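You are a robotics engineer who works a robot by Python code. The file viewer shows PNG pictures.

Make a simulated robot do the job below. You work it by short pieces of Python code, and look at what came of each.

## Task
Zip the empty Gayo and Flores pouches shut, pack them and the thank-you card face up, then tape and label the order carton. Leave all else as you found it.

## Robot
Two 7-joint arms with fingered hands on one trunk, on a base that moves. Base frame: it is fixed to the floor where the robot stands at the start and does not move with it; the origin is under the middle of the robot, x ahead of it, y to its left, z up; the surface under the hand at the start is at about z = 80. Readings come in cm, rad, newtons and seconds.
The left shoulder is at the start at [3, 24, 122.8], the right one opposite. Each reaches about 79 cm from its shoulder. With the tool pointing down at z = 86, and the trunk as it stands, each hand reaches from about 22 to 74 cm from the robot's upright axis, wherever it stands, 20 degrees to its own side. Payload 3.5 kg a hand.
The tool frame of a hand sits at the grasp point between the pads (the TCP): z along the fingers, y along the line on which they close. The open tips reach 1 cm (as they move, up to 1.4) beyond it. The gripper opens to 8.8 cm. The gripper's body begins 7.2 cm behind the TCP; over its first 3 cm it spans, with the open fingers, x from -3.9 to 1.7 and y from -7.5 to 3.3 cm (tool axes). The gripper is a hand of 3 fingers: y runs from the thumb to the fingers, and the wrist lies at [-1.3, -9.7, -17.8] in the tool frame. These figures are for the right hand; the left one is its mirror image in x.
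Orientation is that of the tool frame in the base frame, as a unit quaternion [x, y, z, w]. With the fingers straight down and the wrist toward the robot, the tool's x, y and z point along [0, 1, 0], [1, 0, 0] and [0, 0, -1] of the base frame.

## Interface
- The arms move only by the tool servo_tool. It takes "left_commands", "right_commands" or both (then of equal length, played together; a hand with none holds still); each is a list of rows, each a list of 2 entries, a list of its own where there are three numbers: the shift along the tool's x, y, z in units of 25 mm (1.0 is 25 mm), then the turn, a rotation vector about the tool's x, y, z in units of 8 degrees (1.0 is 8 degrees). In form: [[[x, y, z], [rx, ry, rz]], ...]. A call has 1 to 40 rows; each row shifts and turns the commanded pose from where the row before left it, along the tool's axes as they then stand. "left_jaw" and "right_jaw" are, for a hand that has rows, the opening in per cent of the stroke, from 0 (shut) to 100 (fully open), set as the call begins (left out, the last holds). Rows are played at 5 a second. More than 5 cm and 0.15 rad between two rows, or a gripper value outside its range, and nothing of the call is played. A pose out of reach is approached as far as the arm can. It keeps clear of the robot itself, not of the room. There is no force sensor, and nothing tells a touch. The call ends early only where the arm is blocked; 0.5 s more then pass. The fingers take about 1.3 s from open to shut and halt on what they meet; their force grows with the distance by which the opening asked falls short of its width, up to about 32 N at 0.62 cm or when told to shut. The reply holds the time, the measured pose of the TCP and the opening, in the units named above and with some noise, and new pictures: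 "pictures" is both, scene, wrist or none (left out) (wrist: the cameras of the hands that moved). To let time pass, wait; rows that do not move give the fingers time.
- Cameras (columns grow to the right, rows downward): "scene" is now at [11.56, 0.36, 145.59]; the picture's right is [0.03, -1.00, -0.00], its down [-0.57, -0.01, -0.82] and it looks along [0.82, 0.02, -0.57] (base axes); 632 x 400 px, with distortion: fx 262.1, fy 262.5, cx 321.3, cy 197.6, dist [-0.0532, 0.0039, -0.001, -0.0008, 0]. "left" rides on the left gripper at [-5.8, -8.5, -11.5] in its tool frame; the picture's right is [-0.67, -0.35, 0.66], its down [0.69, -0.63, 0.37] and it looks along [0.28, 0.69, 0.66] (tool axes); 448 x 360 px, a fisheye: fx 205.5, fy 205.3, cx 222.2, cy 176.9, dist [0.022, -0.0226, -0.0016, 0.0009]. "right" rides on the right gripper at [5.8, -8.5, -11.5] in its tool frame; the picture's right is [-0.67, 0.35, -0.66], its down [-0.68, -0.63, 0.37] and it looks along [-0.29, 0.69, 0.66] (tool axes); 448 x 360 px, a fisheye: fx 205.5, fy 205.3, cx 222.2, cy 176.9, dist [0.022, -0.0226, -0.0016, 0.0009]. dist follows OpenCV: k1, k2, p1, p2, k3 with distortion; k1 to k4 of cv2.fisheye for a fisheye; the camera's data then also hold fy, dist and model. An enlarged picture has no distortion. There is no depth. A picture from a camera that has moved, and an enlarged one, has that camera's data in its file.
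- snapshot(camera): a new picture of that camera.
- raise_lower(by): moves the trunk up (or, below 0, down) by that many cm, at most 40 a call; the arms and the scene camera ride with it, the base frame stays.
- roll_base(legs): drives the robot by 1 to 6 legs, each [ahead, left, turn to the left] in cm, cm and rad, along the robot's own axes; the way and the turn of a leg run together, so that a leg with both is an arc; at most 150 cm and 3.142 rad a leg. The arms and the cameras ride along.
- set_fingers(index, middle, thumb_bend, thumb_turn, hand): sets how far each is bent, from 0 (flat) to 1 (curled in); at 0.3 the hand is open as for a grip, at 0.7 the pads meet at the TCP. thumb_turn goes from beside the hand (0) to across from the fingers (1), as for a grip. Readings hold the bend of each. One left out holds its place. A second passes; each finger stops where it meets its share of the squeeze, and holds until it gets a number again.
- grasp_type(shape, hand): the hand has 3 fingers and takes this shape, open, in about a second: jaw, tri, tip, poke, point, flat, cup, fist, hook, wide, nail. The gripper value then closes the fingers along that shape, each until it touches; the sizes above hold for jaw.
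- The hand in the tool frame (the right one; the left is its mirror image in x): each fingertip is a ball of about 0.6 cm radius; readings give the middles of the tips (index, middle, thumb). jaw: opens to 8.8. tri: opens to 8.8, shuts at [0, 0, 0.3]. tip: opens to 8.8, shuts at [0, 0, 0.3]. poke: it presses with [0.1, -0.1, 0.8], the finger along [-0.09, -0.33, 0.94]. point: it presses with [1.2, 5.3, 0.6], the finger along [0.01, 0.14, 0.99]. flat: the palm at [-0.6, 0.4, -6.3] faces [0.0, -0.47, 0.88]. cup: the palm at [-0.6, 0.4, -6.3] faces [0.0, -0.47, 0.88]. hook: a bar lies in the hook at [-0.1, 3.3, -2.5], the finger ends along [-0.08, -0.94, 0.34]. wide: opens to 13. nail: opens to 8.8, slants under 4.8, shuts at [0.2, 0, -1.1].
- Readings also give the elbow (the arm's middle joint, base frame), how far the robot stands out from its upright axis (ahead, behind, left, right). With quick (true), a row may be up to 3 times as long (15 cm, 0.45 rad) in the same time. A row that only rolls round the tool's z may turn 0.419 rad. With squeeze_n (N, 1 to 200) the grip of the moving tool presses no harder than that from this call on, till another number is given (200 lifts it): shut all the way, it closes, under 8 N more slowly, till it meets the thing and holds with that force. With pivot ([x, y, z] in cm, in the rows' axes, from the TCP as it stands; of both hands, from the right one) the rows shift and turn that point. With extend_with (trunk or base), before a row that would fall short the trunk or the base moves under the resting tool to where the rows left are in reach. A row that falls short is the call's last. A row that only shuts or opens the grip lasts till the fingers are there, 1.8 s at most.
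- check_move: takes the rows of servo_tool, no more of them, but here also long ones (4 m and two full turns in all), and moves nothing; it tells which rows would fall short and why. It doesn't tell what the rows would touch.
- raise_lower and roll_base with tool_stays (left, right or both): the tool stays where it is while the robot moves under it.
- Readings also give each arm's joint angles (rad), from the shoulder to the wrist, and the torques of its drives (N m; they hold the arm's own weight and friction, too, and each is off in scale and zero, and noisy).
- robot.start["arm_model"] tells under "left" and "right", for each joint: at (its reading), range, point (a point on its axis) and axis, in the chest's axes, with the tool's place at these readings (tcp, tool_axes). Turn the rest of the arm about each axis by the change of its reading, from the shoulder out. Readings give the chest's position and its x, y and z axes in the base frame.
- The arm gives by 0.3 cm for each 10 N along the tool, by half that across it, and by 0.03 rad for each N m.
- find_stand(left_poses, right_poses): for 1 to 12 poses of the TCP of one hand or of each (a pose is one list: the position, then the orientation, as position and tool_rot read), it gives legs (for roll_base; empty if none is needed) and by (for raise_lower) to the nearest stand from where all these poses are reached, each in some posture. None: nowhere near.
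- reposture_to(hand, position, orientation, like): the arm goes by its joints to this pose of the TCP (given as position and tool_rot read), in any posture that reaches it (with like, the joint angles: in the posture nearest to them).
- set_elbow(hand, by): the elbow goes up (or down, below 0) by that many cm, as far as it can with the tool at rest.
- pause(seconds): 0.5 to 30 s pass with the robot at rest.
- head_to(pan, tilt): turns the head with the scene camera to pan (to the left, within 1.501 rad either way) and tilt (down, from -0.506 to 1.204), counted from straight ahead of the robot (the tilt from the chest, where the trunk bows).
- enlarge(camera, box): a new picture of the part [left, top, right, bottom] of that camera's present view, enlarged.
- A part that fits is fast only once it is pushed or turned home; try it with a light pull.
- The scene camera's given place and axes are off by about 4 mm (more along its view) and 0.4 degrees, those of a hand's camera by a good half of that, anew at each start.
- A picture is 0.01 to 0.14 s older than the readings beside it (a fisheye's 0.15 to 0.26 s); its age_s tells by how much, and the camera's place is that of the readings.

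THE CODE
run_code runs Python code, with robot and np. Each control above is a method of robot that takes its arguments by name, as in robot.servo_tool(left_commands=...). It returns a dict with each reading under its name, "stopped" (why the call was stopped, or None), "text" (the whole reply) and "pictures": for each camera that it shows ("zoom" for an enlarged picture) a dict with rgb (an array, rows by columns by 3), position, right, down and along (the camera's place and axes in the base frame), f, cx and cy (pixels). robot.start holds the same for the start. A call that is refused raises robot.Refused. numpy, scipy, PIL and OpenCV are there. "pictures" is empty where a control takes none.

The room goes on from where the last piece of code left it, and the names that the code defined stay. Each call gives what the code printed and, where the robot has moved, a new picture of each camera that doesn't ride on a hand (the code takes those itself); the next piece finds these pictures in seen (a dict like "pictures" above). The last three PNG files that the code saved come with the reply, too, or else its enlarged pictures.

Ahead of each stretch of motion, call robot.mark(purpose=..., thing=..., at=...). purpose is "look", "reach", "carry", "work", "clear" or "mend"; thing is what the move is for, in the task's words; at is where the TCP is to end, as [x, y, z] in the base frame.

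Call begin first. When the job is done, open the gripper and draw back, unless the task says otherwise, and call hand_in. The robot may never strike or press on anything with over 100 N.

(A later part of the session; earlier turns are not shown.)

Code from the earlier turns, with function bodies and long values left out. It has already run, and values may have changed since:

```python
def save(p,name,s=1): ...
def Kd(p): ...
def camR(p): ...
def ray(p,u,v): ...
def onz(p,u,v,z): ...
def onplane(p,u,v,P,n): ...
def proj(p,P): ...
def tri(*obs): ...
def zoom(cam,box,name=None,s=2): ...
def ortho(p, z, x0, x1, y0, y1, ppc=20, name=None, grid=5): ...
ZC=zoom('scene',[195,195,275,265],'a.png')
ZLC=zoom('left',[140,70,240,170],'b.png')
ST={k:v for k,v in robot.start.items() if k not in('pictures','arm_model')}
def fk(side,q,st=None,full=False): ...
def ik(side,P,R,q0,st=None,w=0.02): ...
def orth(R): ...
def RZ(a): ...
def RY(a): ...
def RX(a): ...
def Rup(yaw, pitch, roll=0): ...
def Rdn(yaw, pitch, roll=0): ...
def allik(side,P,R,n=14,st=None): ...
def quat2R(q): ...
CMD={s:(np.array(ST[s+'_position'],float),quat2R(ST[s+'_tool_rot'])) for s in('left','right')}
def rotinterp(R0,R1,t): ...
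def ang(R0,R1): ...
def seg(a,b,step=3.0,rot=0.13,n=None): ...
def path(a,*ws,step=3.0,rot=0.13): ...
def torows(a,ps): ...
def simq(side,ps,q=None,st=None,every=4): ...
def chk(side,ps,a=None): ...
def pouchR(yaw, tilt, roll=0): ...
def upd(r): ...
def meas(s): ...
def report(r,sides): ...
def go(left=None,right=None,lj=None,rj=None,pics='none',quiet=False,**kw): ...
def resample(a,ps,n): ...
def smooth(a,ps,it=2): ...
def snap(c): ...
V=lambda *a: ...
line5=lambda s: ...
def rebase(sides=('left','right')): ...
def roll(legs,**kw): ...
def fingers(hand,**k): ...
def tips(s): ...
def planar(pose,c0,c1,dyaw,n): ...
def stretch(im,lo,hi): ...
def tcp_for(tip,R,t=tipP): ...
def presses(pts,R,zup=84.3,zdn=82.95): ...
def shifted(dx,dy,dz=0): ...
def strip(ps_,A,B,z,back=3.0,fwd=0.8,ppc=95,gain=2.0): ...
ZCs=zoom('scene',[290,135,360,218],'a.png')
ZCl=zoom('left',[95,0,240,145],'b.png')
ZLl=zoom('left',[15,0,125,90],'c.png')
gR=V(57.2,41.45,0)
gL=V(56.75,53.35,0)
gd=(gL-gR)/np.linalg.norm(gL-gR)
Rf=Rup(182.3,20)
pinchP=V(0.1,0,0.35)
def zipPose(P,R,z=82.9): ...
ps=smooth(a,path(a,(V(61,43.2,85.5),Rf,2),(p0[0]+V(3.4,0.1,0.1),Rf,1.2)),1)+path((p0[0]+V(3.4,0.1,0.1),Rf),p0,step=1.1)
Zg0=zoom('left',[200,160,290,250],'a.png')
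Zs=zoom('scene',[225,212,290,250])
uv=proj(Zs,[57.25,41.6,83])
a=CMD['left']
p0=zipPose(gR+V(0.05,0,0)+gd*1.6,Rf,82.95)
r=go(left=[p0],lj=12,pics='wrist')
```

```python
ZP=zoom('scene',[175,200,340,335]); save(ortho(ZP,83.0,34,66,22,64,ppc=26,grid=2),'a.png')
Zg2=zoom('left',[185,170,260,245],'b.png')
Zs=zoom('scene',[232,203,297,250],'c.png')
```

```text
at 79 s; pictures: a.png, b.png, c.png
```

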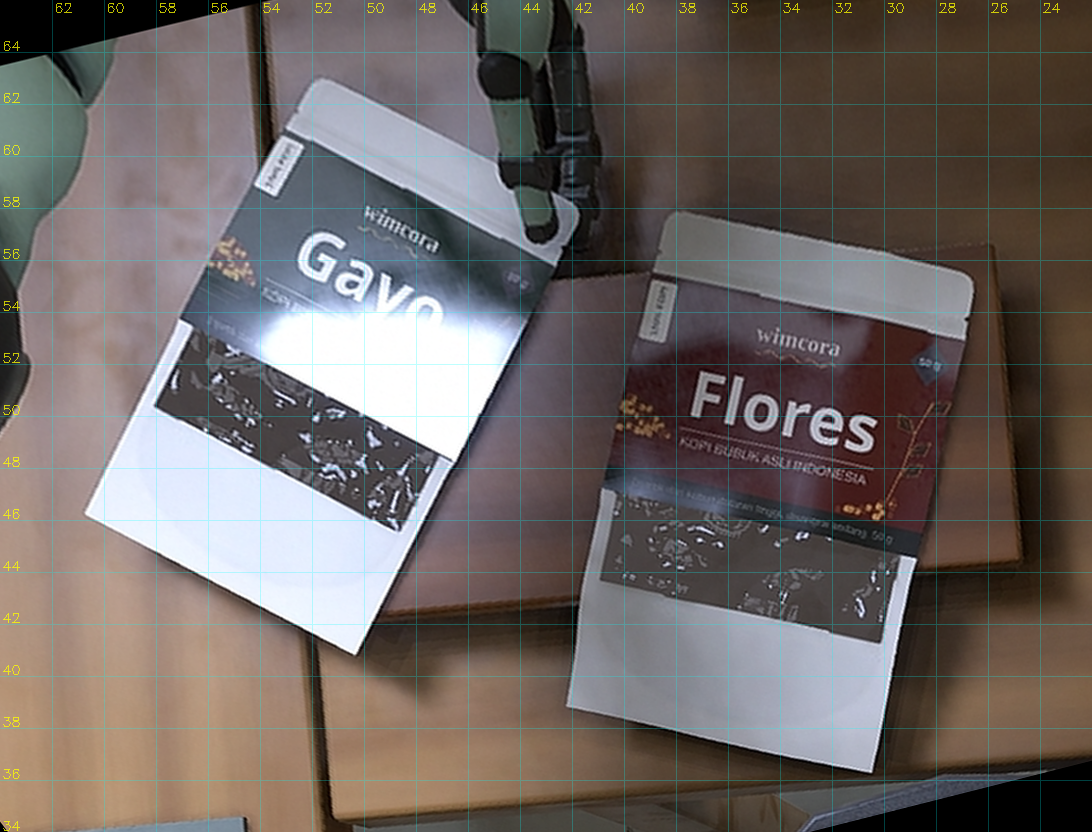

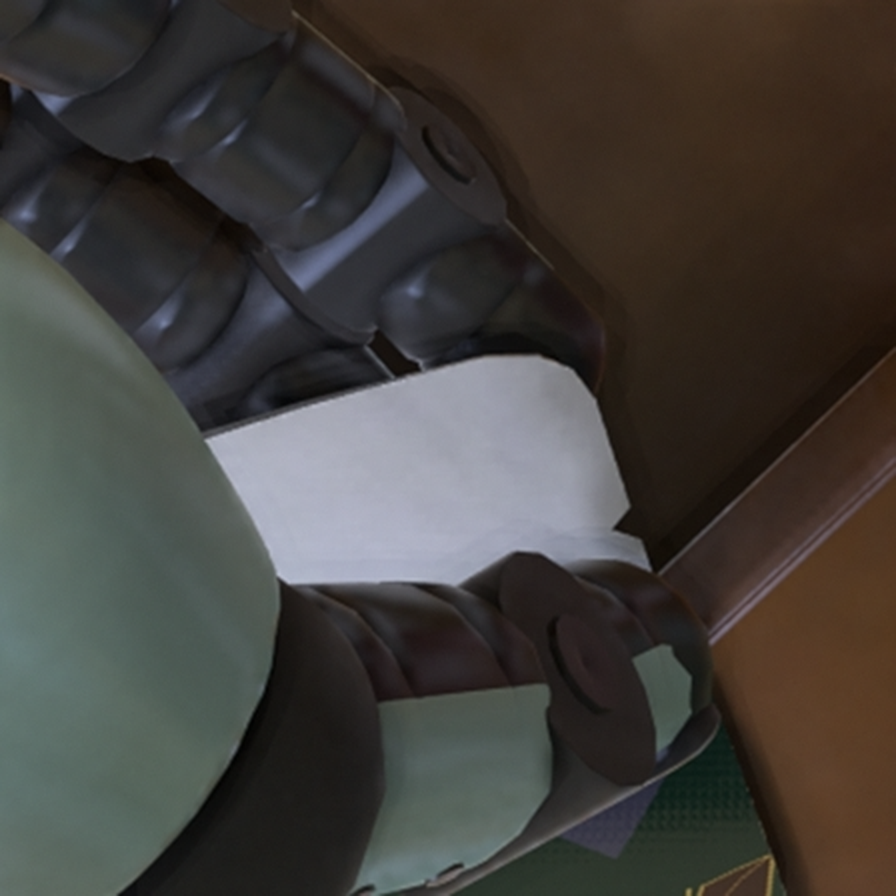

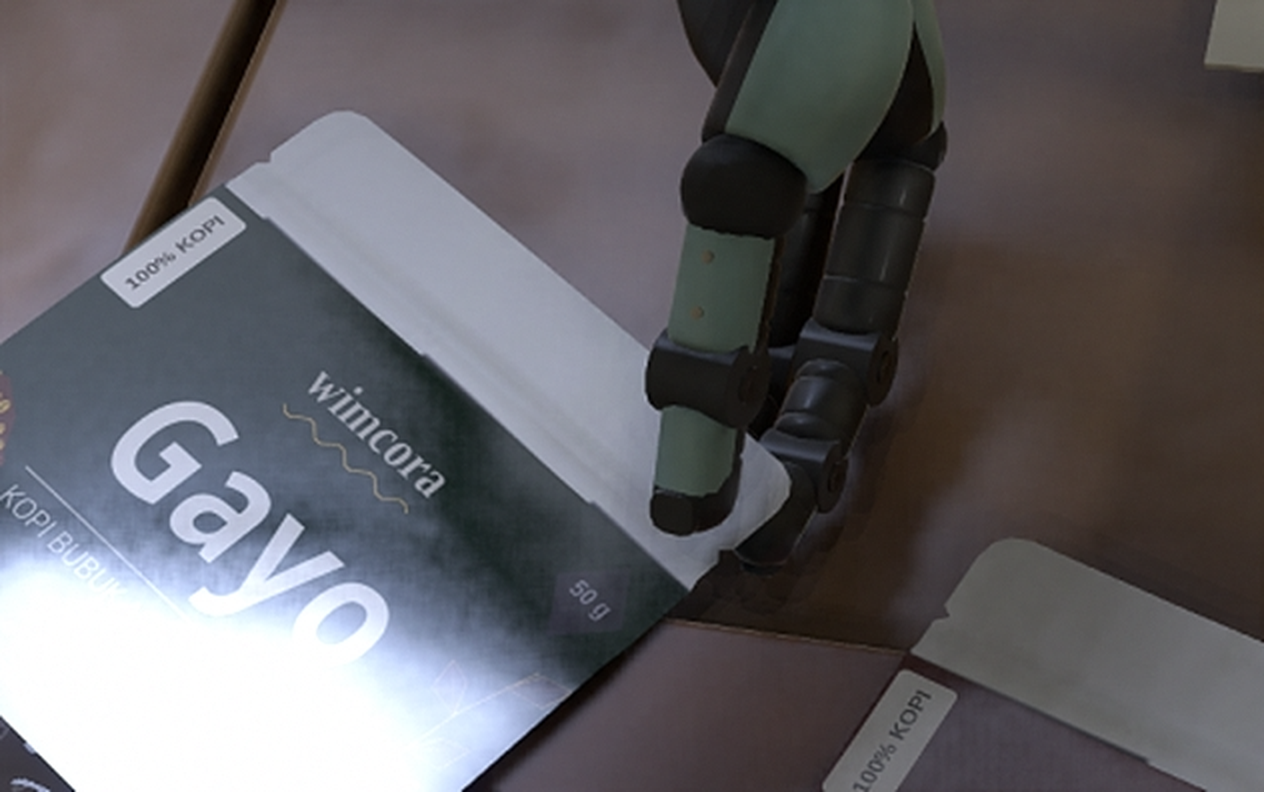

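```python
a=CMD['right']; print(a[0],ST['left_elbow'],ST['right_elbow'])
Rh=Rdn(48,90); hP=V(50.4,49.0,0)
psR=smooth(a,path(a,(V(55,22,97),Rdn(20,88)),(V(50.5,36,90),Rdn(40,88)),(hP+V(0,-1,87),Rh),(hP+V(0,0,84.05),Rh,1.0)),2)
hold0=psR[-1]
slide=planar((hold0[0]+V(0,0,-0.12),Rh),V(56.45,42.3,0),V(57.25,42.1,0),22,7)
simq('right',psR+slide,every=4); chk('right',psR+slide)
print([(hP+Rh@V(*t))[:2] for t in[(0.5,2.2,0),(-0.9,2.2,0),(0,-2.2,0)]])
```

```text
[63.57  6.95 98.27] [43.75, 52.14, 106.54] [33.87, -0.62, 96.29]
0 [62.14  9.46 98.06] [ 0.44 -0.14 -0.24  2.05  0.58 -2.26  1.02] 0.0
4 [56.47 19.48 97.15] [ 0.37 -0.19 -0.54  2.06  0.53 -2.2   1.04] 0.0
8 [52.75 29.   93.5 ] [ 0.41 -0.18 -0.79  1.88  0.49 -1.95  1.02] 0.0
12 [50.53 38.4  89.44] [ 0.55 -0.27 -0.94  1.54  0.46 -1.65  0.95] 0.0
16 [50.41 47.19 86.95] [ 0.95 -0.4  -1.1   1.01  0.6  -1.3   1.03] 0.01
20 [50.4  49.   84.05] [ 1.32 -0.4  -1.57  0.83  0.95 -0.96  1.27] 0.6
24 [49.54 47.41 83.93] [ 1.32 -0.32 -1.59  0.94  1.03 -0.85  1.01] 0.0
27 [49.13 46.05 83.93] [ 1.33 -0.24 -1.61  1.02  1.12 -0.76  0.79] 0.0
right hand would fall short: row 17, 18, 19, 20, 21 (row 17: the arm would meet the robot's body; short by 0.8 cm and 0.0 rad; another posture of the arm reaches the last pose; with extend_with the robot looks for a place from which the rows are in reach)
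right fingertips at the last pose, as now bent (base frame): [[50.1, 50.8, 83.9], [51.5, 50.4, 83.8], [47.2, 41.3, 84.0]]
[array([51.5 , 50.97]), array([52.54, 50.03]), array([48.93, 47.37])]
at 79 s; pictures: scene
```

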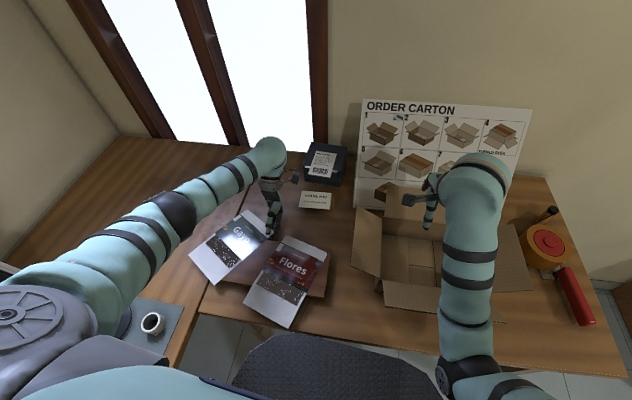

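```python
for yaw,pitch in [(70,90),(90,90),(110,90),(75,80),(75,70)]:
    Rh=Rdn(yaw,pitch)
    psR=smooth(a,path(a,(V(56,22,97),Rdn(yaw*.4,88)),(V(52,36,90),Rdn(yaw*.85,pitch)),(hP+V(0,-1,87),Rh),(hP+V(0,0,84.05),Rh,1.0)),2)
    slide=planar((psR[-1][0]+V(0,0,-0.12),Rh),V(56.45,42.3,0),V(57.25,42.1,0),22,7)
    print(yaw,pitch,len(psR)); chk('right',psR+slide)
```

```text
70 90 21
right hand would fall short: row 18, 19, 20, 21 (row 18: the arm would meet the robot's body; short by 0.7 cm and 0.0 rad; another posture of the arm reaches the last pose; with extend_with the robot looks for a place from which the rows are in reach)
right fingertips at the last pose, as now bent (base frame): [[48.2, 50.9, 83.9], [49.6, 51.0, 83.8], [49.1, 41.0, 84.0]]
90 90 21
right hand would fall short: row 17, 18, 19, 20, 21 (row 17: the arm would meet the robot's body; short by 0.4 cm and 0.0 rad; the last pose is in reach with the trunk moved by -5.0 cm; with extend_with the robot looks for a place from which the rows are in reach)
right fingertips at the last pose, as now bent (base frame): [[46.6, 50.3, 83.9], [47.9, 50.9, 83.8], [50.8, 41.3, 84.0]]
110 90 22
right hand would fall short: row 17, 18, 19, 20, 21, 22 (row 17: the arm would meet the robot's body; short by 0.4 cm and 0.017 rad; no clear posture reaches the last pose from here; it does with the base 7.1 cm ahead and 7.1 to the left; it does with the tool turned by [0.349, -0.384, 0.0] rad about the base axes; with extend_with the robot looks for a place from which the rows are in reach)
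right fingertips at the last pose, as now bent (base frame): [[45.3, 49.3, 83.9], [46.2, 50.3, 83.8], [52.3, 42.3, 84.0]]
75 80 21
every row is in reach
right fingertips at the last pose, as now bent (base frame): [[47.8, 50.7, 84.7], [49.2, 51.0, 84.6], [49.5, 41.1, 83.1]]
75 70 21
every row is in reach
right fingertips at the last pose, as now bent (base frame): [[47.8, 50.5, 85.5], [49.2, 50.8, 85.5], [49.5, 41.3, 82.2]]
at 79 s; pictures: scene
```

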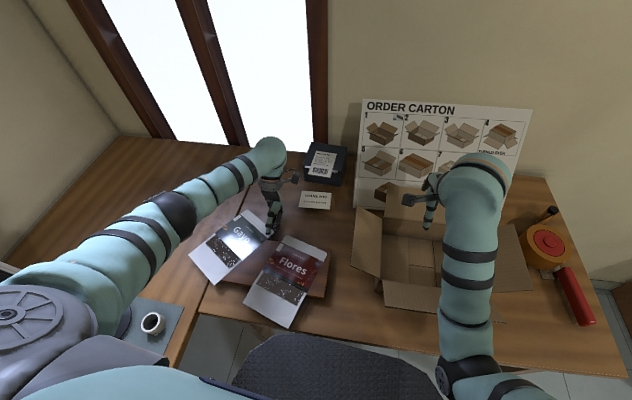

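```python
hP=V(50.8,48.3,0); yaw,pitch=75,86
Rh=Rdn(yaw,pitch)
psR=smooth(a,path(a,(V(56,22,97),Rdn(yaw*.4,88)),(V(52,36,90),Rdn(yaw*.85,pitch)),(hP+V(0,-1,87),Rh),(hP+V(0,0,84.9),Rh,1.0)),2)
slide=planar((hP+V(0,0,83.9),Rh),V(56.45,42.3,0),V(57.25,42.1,0),22,7)
r=chk('right',psR+slide)
if 'every row' in r['text']:
    robot.mark(purpose='reach',thing='Gayo pouch',at=list(hP+V(0,0,84)))
    r=go(right=psR,rj=32,pics='both')
    print(tips('right'),ST['right_joint torques'])
    save(r['pictures']['right'],'a.png',2)
    save(snap('left'),'b.png',2)
```

```text
right hand would fall short: row 19 (row 19: the arm would meet the robot's body; short by 0.3 cm and 0.0 rad; another posture of the arm reaches the last pose; with extend_with the robot looks for a place from which the rows are in reach)
right fingertips at the last pose, as now bent (base frame): [[48.4, 50.3, 84.2], [49.8, 50.6, 84.1], [50.2, 40.5, 83.6]]
at 79 s; pictures: scene
```

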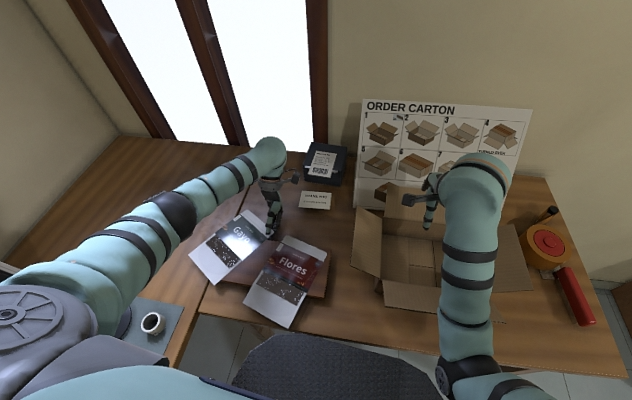

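```python
hP=V(51.2,47.9,0); yaw,pitch=72,85
Rh=Rdn(yaw,pitch)
psR=smooth(a,path(a,(V(56,22,97),Rdn(yaw*.4,86)),(V(52.5,36,90),Rdn(yaw*.85,80)),(hP+V(0,-1.5,87),Rdn(yaw,82)),(hP+V(0,0,84.9),Rh,1.0)),2)
slide=planar((hP+V(0,0,83.9),Rh),V(56.45,42.3,0),V(57.25,42.1,0),22,7)
r=chk('right',psR+slide)
if 'every row' in r['text']:
    robot.mark(purpose='reach',thing='Gayo pouch',at=list(hP+V(0,0,84)))
    r=go(right=psR,rj=32,pics='both')
    print(tips('right'),ST['right_joint torques'])
    save(r['pictures']['right'],'a.png',2)
    save(snap('left'),'b.png',2)
```

```text
every row is in reach
right fingertips at the last pose, as now bent (base frame): [[49.2, 50.1, 84.3], [50.6, 50.3, 84.2], [50.4, 40.3, 83.5]]
t 84.3 stopped: None
  right [50.99 47.8  84.99] err [-0.21 -0.1   0.09] rot [ 0.31 -0.19  0.15] w 2.77 q [ 1.25 -0.25 -1.48  0.97  1.05 -0.71  0.61]
[[51.18 49.9  84.88]
 [52.52 49.42 84.85]
 [50.42 45.81 84.52]] [11.28, -0.94, 4.02, 1.87, -0.08, 0.26, 0.14]
at 84 s; pictures: scene, a.png, b.png
```

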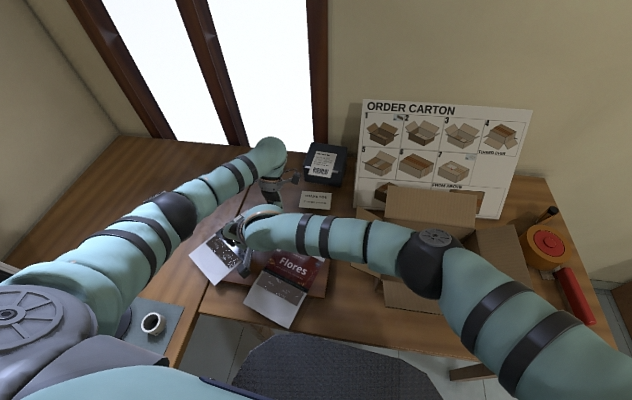

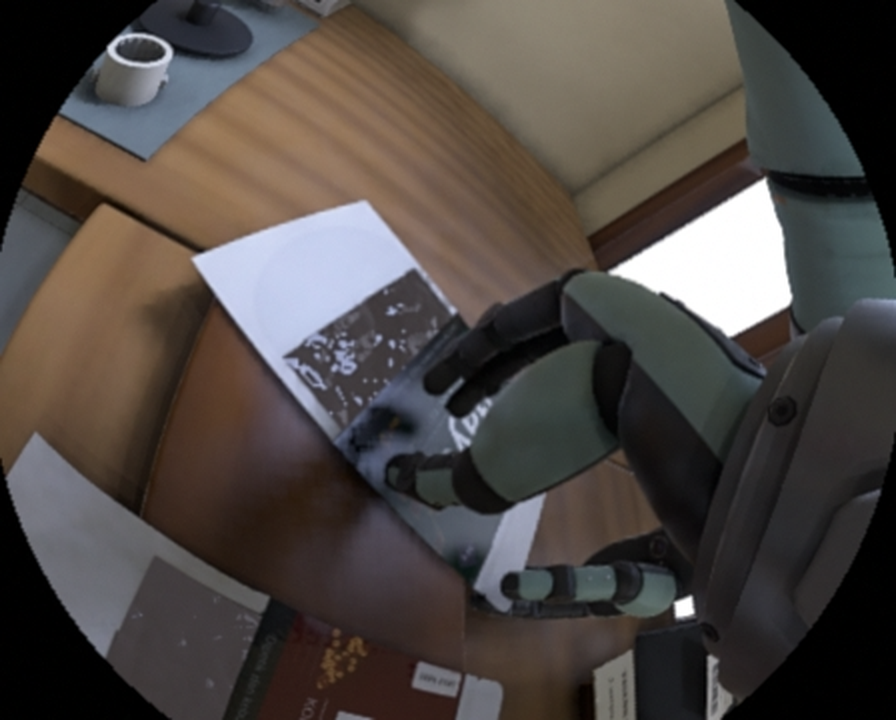

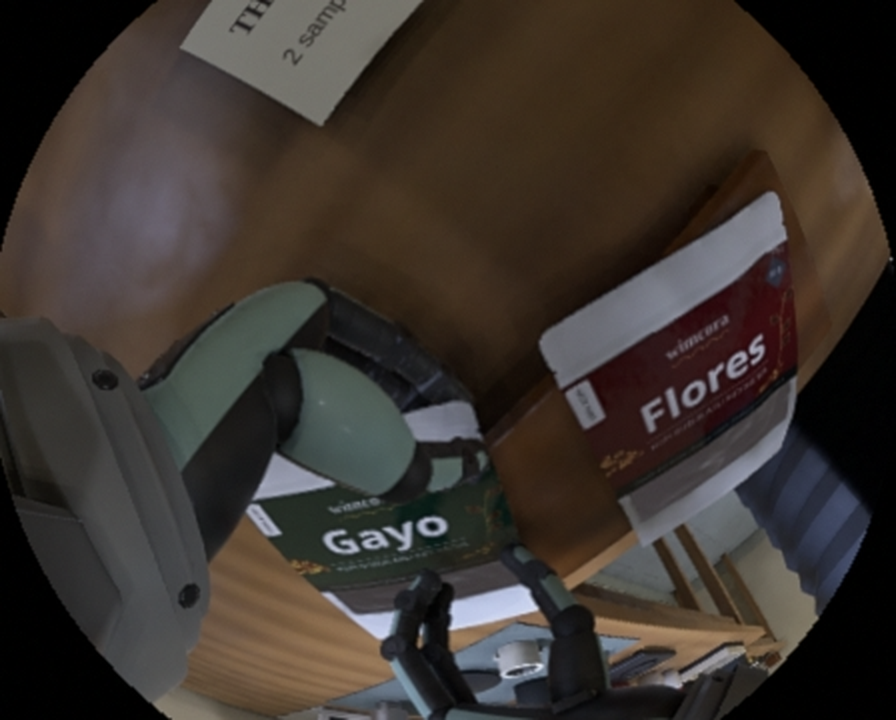

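```python
CMD['right']=(CMD['right'][0]+V(-0.12,-0.08,0.03),CMD['right'][1])
a=CMD['right']; Rh=Rdn(72,88)
h1=(V(51.1,48.2,83.92),Rh)
ps=path(a,(h1[0]+V(0,0,0.6),Rh,0.3),h1+(0.3,))+[h1]+planar(h1,V(56.45,42.3,0),V(57.25,42.0,0),22,8)
r=chk('right',ps)
if 'every row' in r['text']:
    robot.mark(purpose='work',thing='Gayo pouch',at=list(ps[-1][0]))
    r=go(right=ps,rj=18,pics='both')
    print(tips('right'),ST['right_joint torques'])
    Rr=r['pictures']['right']; Ll=snap('left')
    save(np.hstack([ortho(p,83.0,38,64,34,58,ppc=26,grid=2) for p in(Ll,Rr)]),'a.png')
    save(Ll,'b.png',2)
```

```text
every row is in reach
right fingertips at the last pose, as now bent (base frame): [[49.3, 47.4, 83.8], [50.7, 47.5, 83.8], [50.1, 43.4, 83.6]]
time_s: 85.2
left_position: [57.4, 42.8, 83.12]
left_tool_rot: [0.566, 0.591, -0.414, -0.398]
left_width: 1.13
left_shape: jaw
left_bend: [0.65, 0.64, 0.64, 1.0]
left_fingertips: [[-0.5, 1.12, 0.26], [0.83, 1.14, 0.41], [0.04, -1.24, 0.2]]
left_joint angles: [0.85, 0.543, -0.761, 0.911, 2.091, -2.414, 1.34]
left_joint torques: [11.5, 3.47, 4.78, 2.94, 0.13, -0.03, -0.06]
left_elbow: [43.96, 52.18, 106.18]
right_position: [50.95, 48.0, 84.77]
right_tool_rot: [0.154, 0.988, 0.03, 0.005]
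right_width: 1.59
right_shape: jaw
right_bend: [0.65, 0.64, 0.64, 1.0]
right_fingertips: [[0.45, 1.21, 0.23], [-0.95, 1.28, 0.3], [0.03, -0.93, 0.08]]
right_joint angles: [1.264, -0.276, -1.478, 0.915, 1.115, -0.731, 0.564]
right_joint torques: [10.72, -1.11, 3.87, 2.07, -0.21, 0.26, 0.17]
right_elbow: [43.43, 10.25, 110.63]
right hand out of reach, approached as far as the arm can: row 2 (row 2: the arm would meet the robot's body; short by 0.3 cm and 0.035 rad)
right joints allow a turn about the tool's z of: [0.0, 0.0]
trunk travel left (down, up): [-30.5, 14.9]
robot x, y, heading: [17.03, 17.91, 0.002]
stands out: [59.4, 25.9, 41.8, 31.8]
chest position: [16.05, 18.01, 123.04]
chest axes: [[0.998, 0.001, -0.0631], [-0.001, 1.0, -0.0015], [0.0631, 0.0016, 0.998]]
head pan, tilt: [0.25, 0.85]
t 85.2 stopped: None
  right [50.95 48.   84.77] err [0.87 2.53 0.85] rot [  1.48  -0.21 -21.72] w 1.59 q [ 1.26 -0.28 -1.48  0.92  1.11 -0.73  0.56]
[[50.89 49.3  84.61]
 [52.25 48.95 84.55]
 [50.64 47.13 84.63]] [10.72, -1.11, 3.87, 2.07, -0.21, 0.26, 0.17]
at 85 s; pictures: scene, a.png, b.png
```

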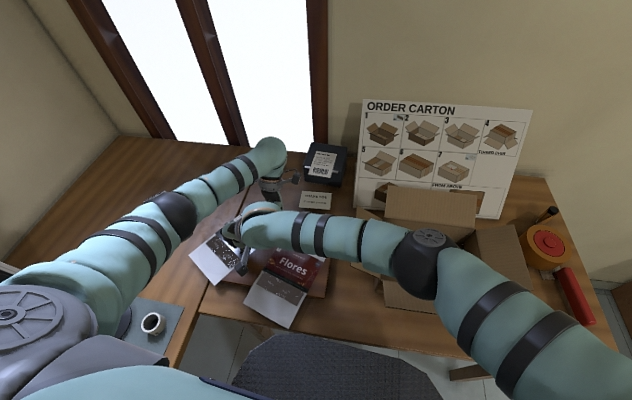

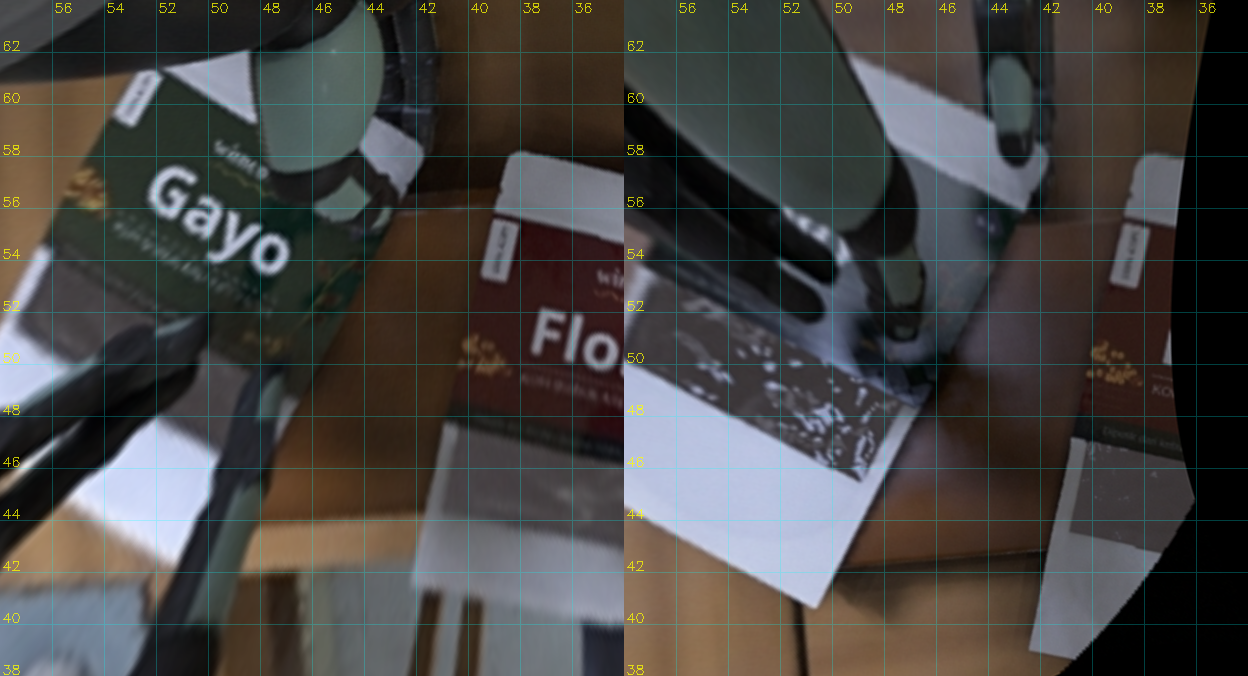

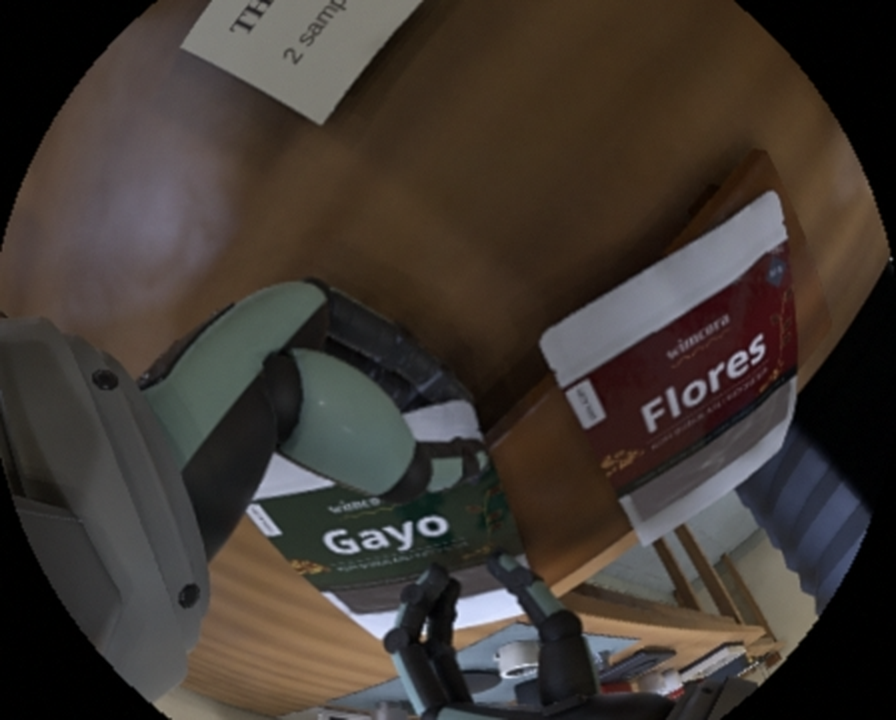

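```python
a=CMD['right']; Rh=Rdn(72,84.5)
h1=(V(51.05,47.7,83.72),Rh)
ps=path(a,h1+(0.4,))+[h1]+planar(h1,V(56.45,42.3,0),V(57.25,42.0,0),22,8)
r=chk('right',ps)
if 'every row' in r['text']:
    r=go(right=ps,pics='both')
    print(tips('right'),ST['right_joint torques'])
    Rr=r['pictures']['right']; Ll=snap('left')
    save(np.hstack([ortho(p,83.0,38,64,34,58,ppc=26,grid=2) for p in(Ll,Rr)]),'a.png')
    save(Ll,'b.png',2)
```

```text
every row is in reach
right fingertips at the last pose, as now bent (base frame): [[49.6, 46.2, 83.6], [51.0, 46.4, 83.7], [50.2, 44.1, 83.6]]
t 88.1 stopped: None
  right [50.14 45.01 84.11] err [-0.08  0.03  0.39] rot [ 0.12 -0.07 -0.1 ] w 1.74 q [ 1.25 -0.17 -1.5   0.95  1.64 -0.65 -0.23]
[[49.58 46.42 83.97]
 [50.95 46.49 83.88]
 [50.49 43.42 83.71]] [9.27, -0.61, 1.91, 0.79, 0.02, -0.45, 0.13]
at 88 s; pictures: scene, a.png, b.png
```

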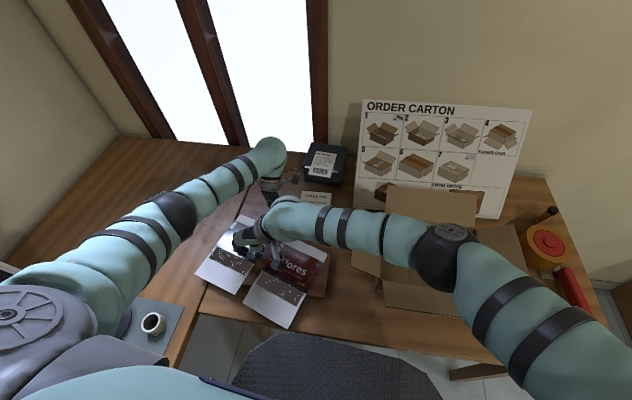

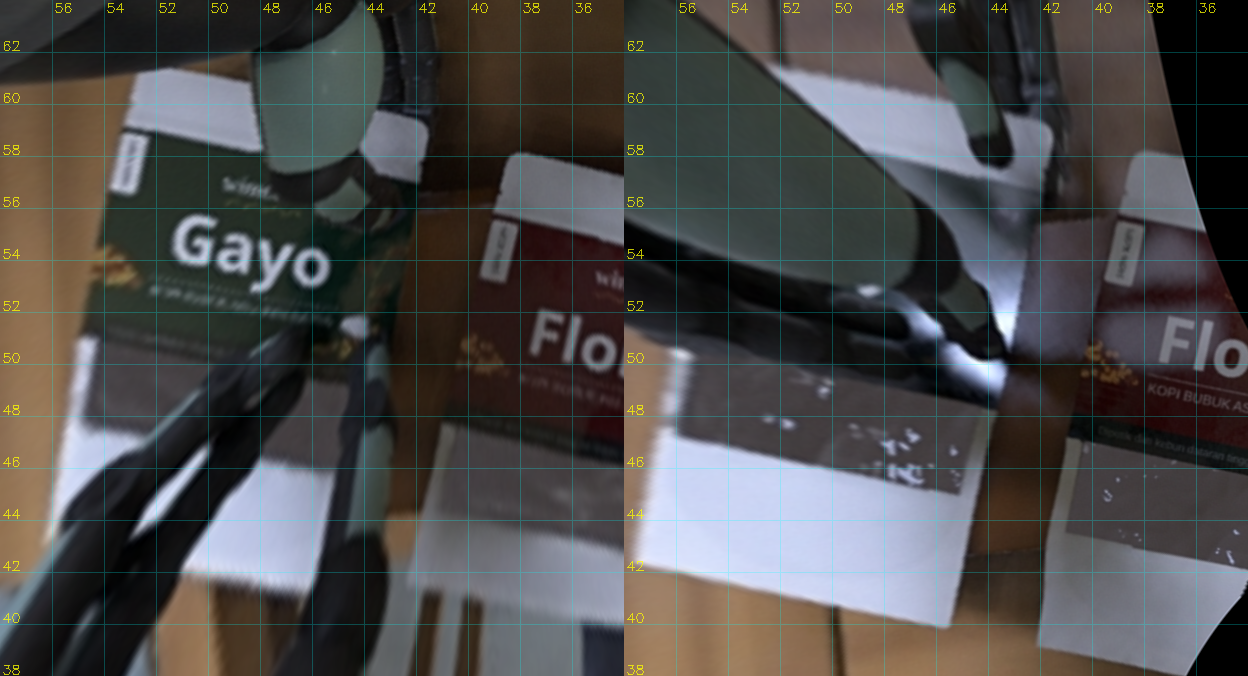

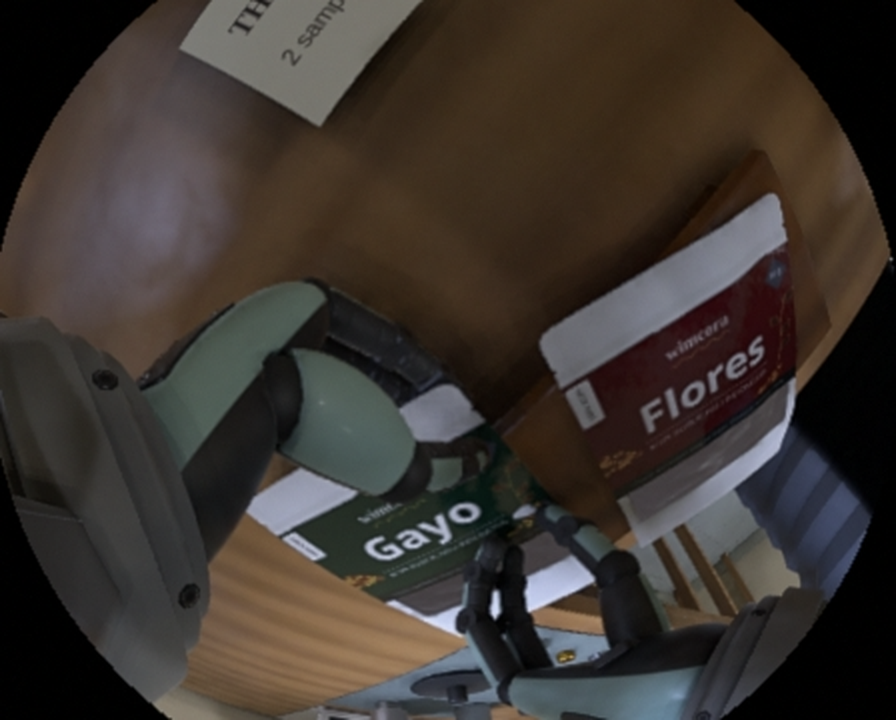

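```python
gR=V(57.4,41.8,0); gL=V(59.5,53.45,0); gd=(gL-gR)/np.linalg.norm(gL-gR)
Rf=Rup(172,20)
chk('left',[zipPose(gR+gd*s,Rf,83.0) for s in(1.7,5,8,10.4)])
CMD['left']=(CMD['left'][0]+V(-0.1,-0.12,0.05),CMD['left'][1])
robot.mark(purpose='work',thing='Gayo pouch zip',at=list(zipPose(gR+gd*10.4,Rf)[0]))
def pinch_at(P,R,z=83.0,sq=12,op=13,right=None):
    p=zipPose(P,R,z)
    ps=path(CMD['left'],p,step=1.0)
    if ST['left_width']<0.6: ps=[CMD['left']]+ps
    r=go(left=ps,lj=op,quiet=True,**({'right':right} if right else {}))
    r=go(left=[p],lj=0,squeeze_n=sq,quiet=True)
    print(r['time_s'],r['stopped'],meas('left')[0]-p[0],ST['left_fingertips'])
    return r
pinch_at(gR+gd*1.75,Rf,right=[(CMD['right'][0]+V(0,0,0.12),CMD['right'][1])])
pinch_at(gR+gd*3.4,Rf)
Za=zoom('left',[190,160,280,250],'a.png')
p=zipPose(gR+gd*5.14,Rf,83.0)
r=go(left=[CMD['left']]+path(CMD['left'],p,step=1.0),lj=13,pics='wrist')
Zb=zoom('left',[195,165,270,240],'b.png')
Rr=snap('right'); Ll=r['pictures']['left']
save(np.hstack([ortho(p,83.15,38,64,34,58,ppc=26,grid=2) for p in(Ll,Rr)]),'c.png')
```

```text
every row is in reach
left fingertips at the last pose, as now bent (base frame): [[59.5, 51.2, 82.1], [59.6, 52.6, 82.1], [58.8, 51.8, 84.3]]
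90.8 None [0.08 0.05 0.13] [[-0.6, 0.09, 0.31], [0.91, -0.02, 0.27], [0.11, -0.6, 0.38]]
94.4 None [-0.03 -0.05  0.06] [[-0.54, 0.24, 0.29], [0.83, 0.08, 0.41], [0.04, -0.66, 0.33]]
t 96.6 stopped: None
  left [58.61 46.72 83.44] err [-0.01  0.01  0.32] rot [-0.12  0.27  0.17] w 1.31 q [ 0.9   0.52 -0.75  0.78  1.98 -2.44  1.08]
at 97 s; pictures: scene, a.png, b.png, c.png
```

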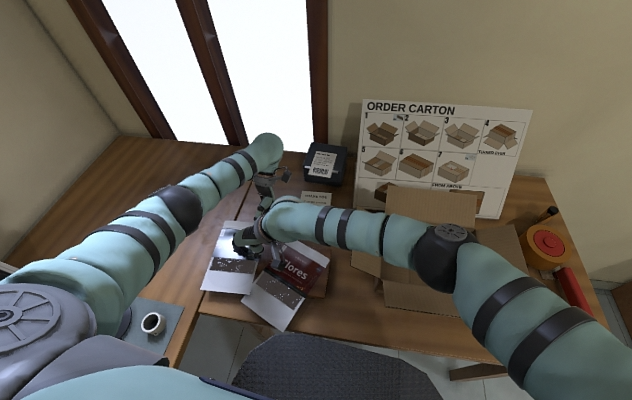

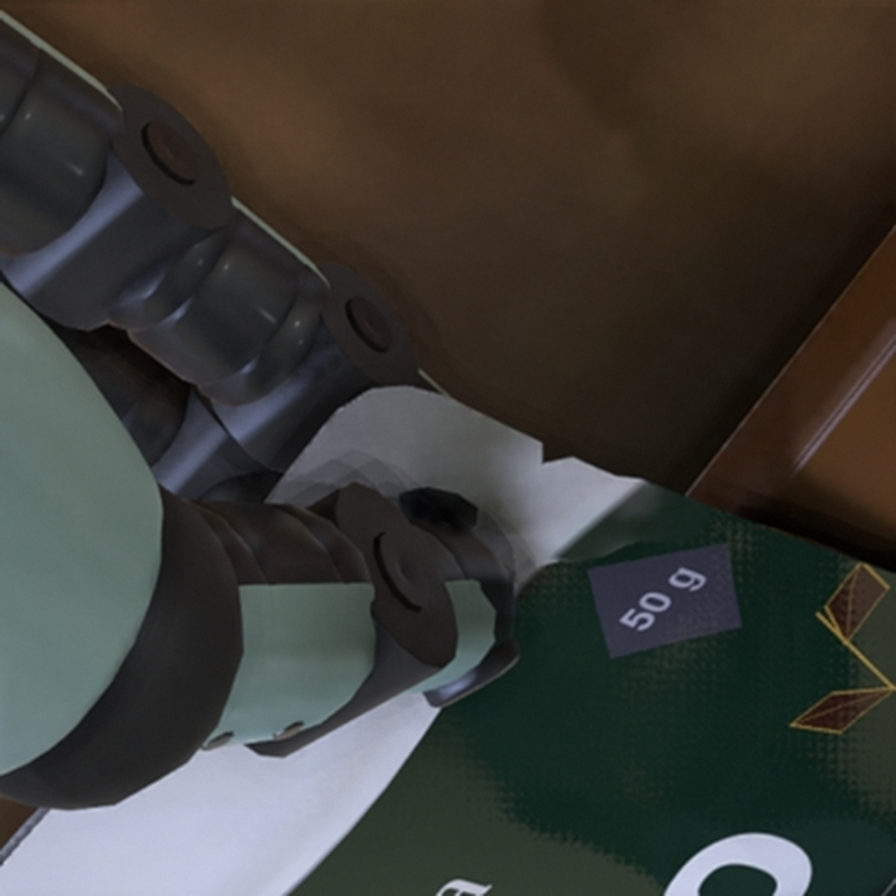

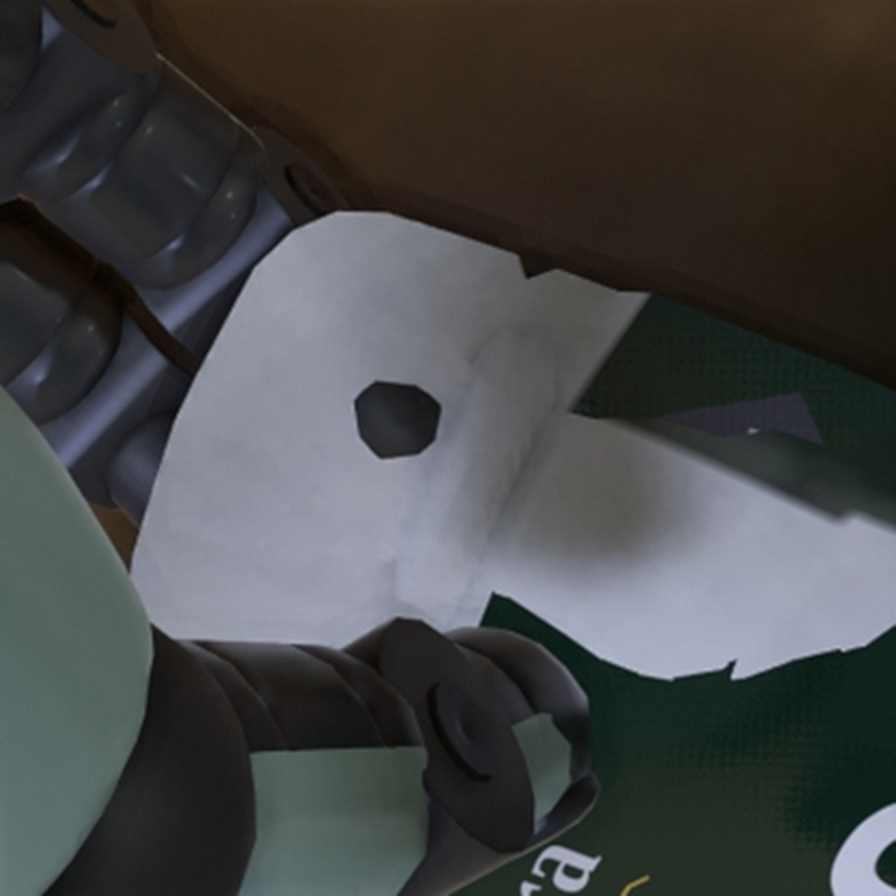

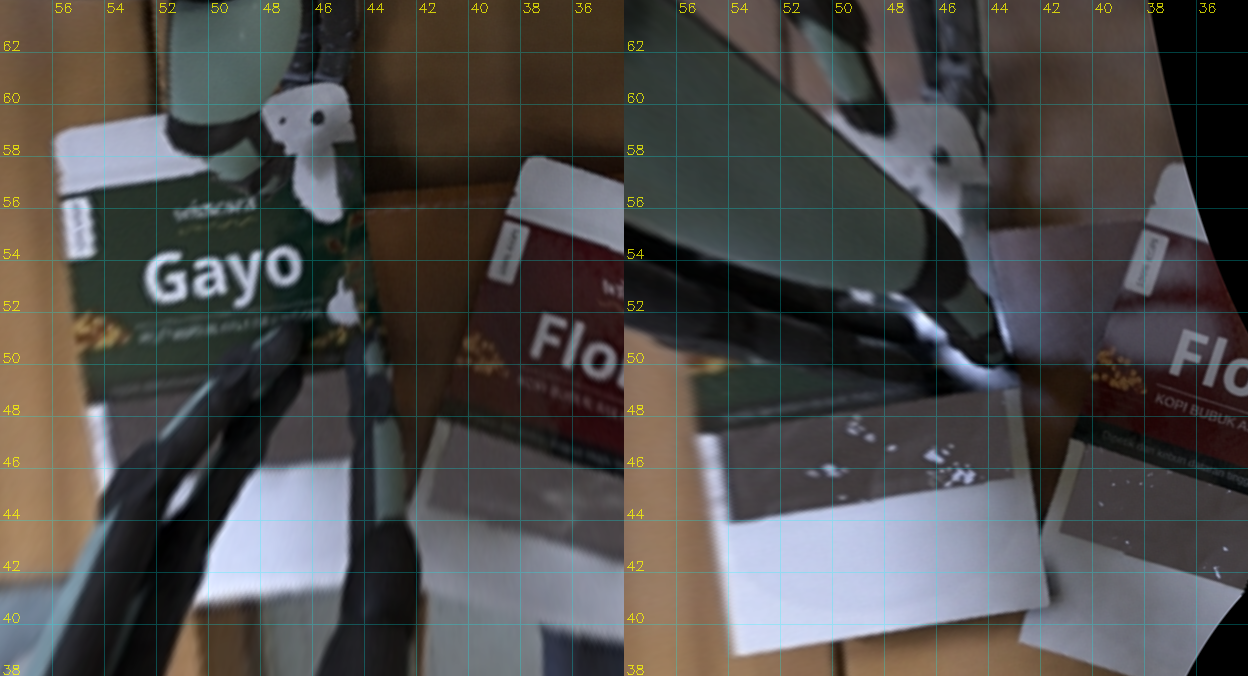

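```python
print(tips('left'),ST['left_fingertips'],tips('right'))
Za=zoom('left',[170,150,300,280],'a.png')
Rr=snap('right'); uv=proj(Rr,[58,46,83])[0]; print(uv)
Zb=zoom('right',[uv[0]-45,uv[1]-45,uv[0]+45,uv[1]+45],'b.png')
Zs=zoom('scene',[195,175,320,300],'c.png')
```

```text
[[58.73 46.21 82.11]
 [58.85 47.69 82.13]
 [58.11 46.75 84.55]] [[-0.48, 1.32, 0.27], [1.0, 1.27, 0.34], [-0.04, -1.21, 0.1]] [[49.57 46.51 83.89]
 [50.94 46.58 83.79]
 [50.21 43.66 83.57]]
[263.68 263.85]
at 101 s; pictures: a.png, b.png, c.png
```

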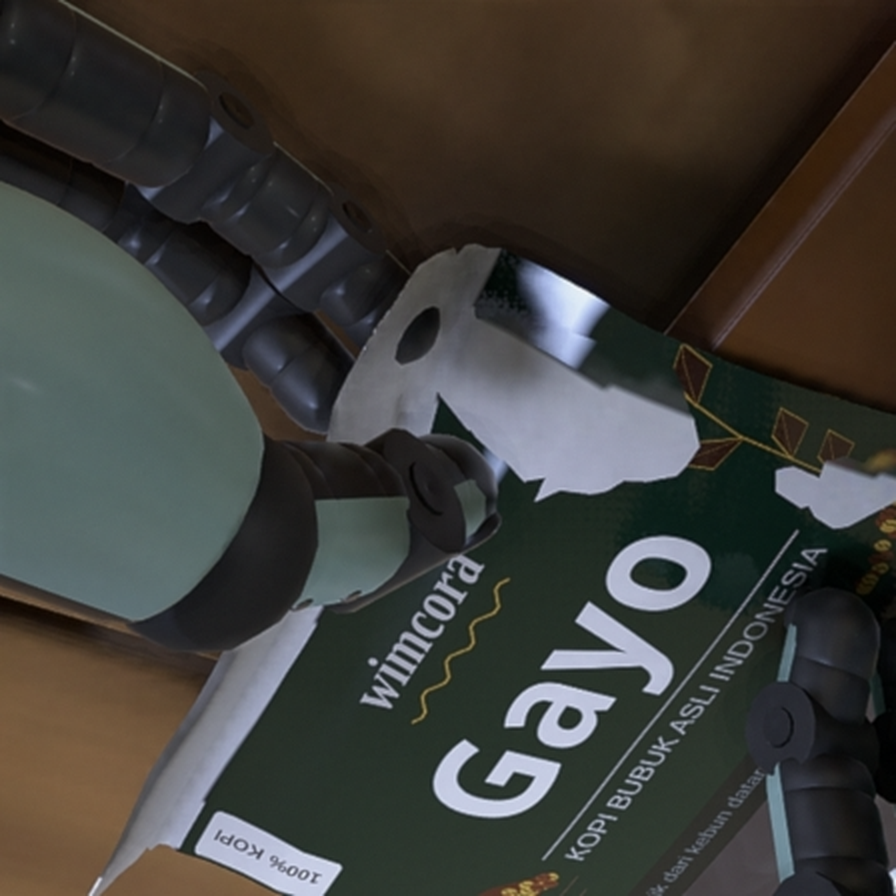

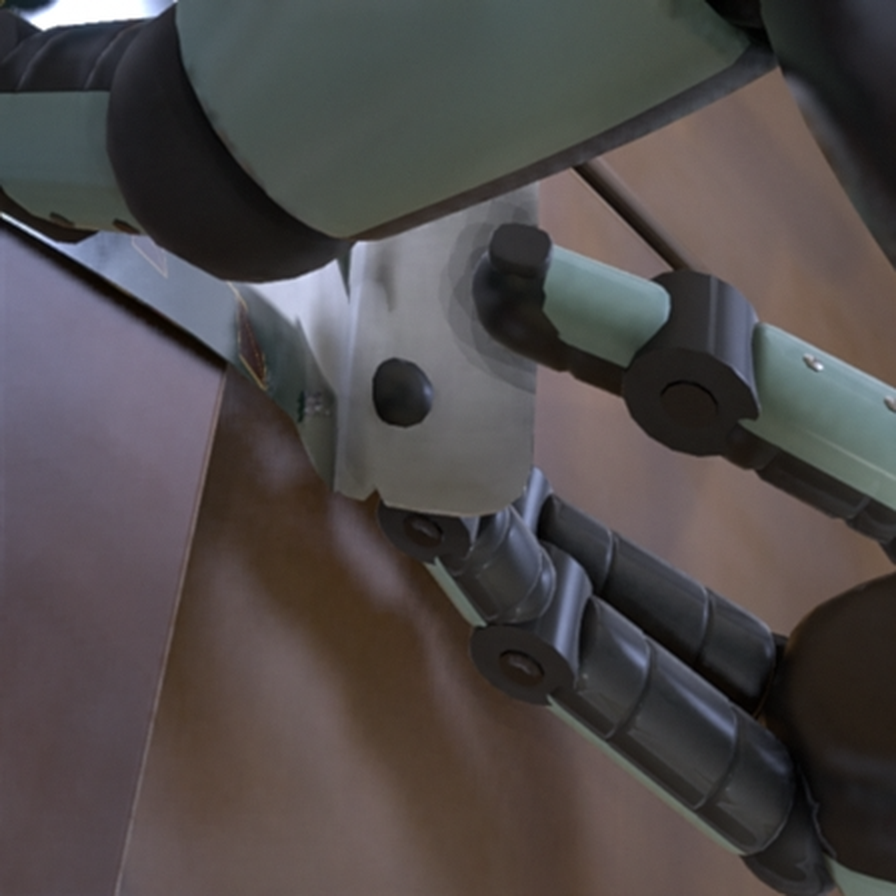

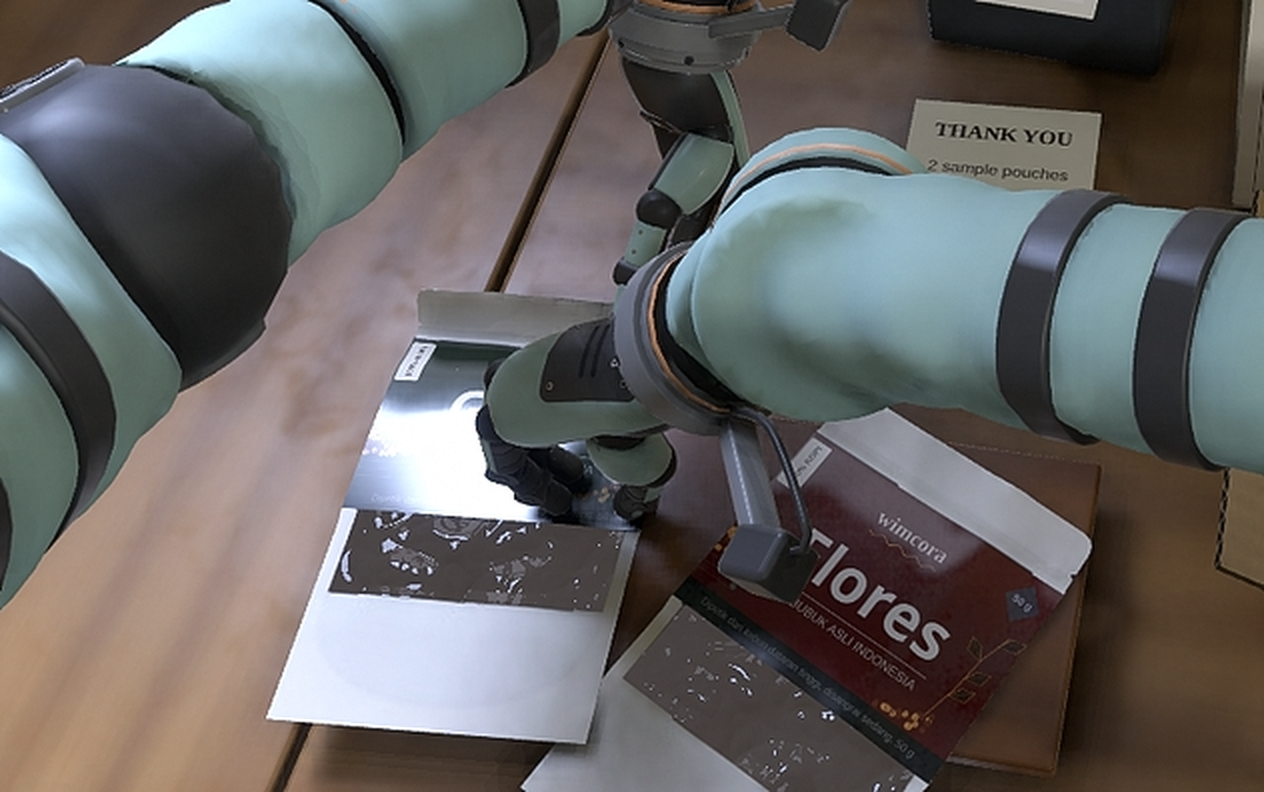

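```python
robot.mark(purpose='mend',thing='Gayo pouch',at=[61.5,46.3,83.4])
a=CMD['left']
r=go(left=[a]+path(a,(a[0]+V(3.0,-0.3,0.2),a[1],0.75)),lj=26,pics='wrist')
print(tips('left'),tips('right'))
save(r['pictures']['left'],'a.png',2)
Zb=zoom('right',[uv[0]-55,uv[1]-55,uv[0]+55,uv[1]+55],'b.png')
Zs=zoom('scene',[195,175,320,300],'c.png')
```

```text
t 103.4 stopped: None
  left [61.57 46.47 83.52] err [-0.05  0.06  0.2 ] rot [ 0.53 -0.18  0.  ] w 2.37 q [ 1.15  0.3  -0.78  0.12  1.71 -2.15  0.61]
[[61.83 45.85 81.84]
 [61.95 47.4  81.65]
 [60.75 46.58 85.09]] [[49.6  46.4  83.85]
 [50.97 46.47 83.76]
 [50.37 43.56 83.63]]
at 104 s; pictures: scene, a.png, b.png, c.png
```

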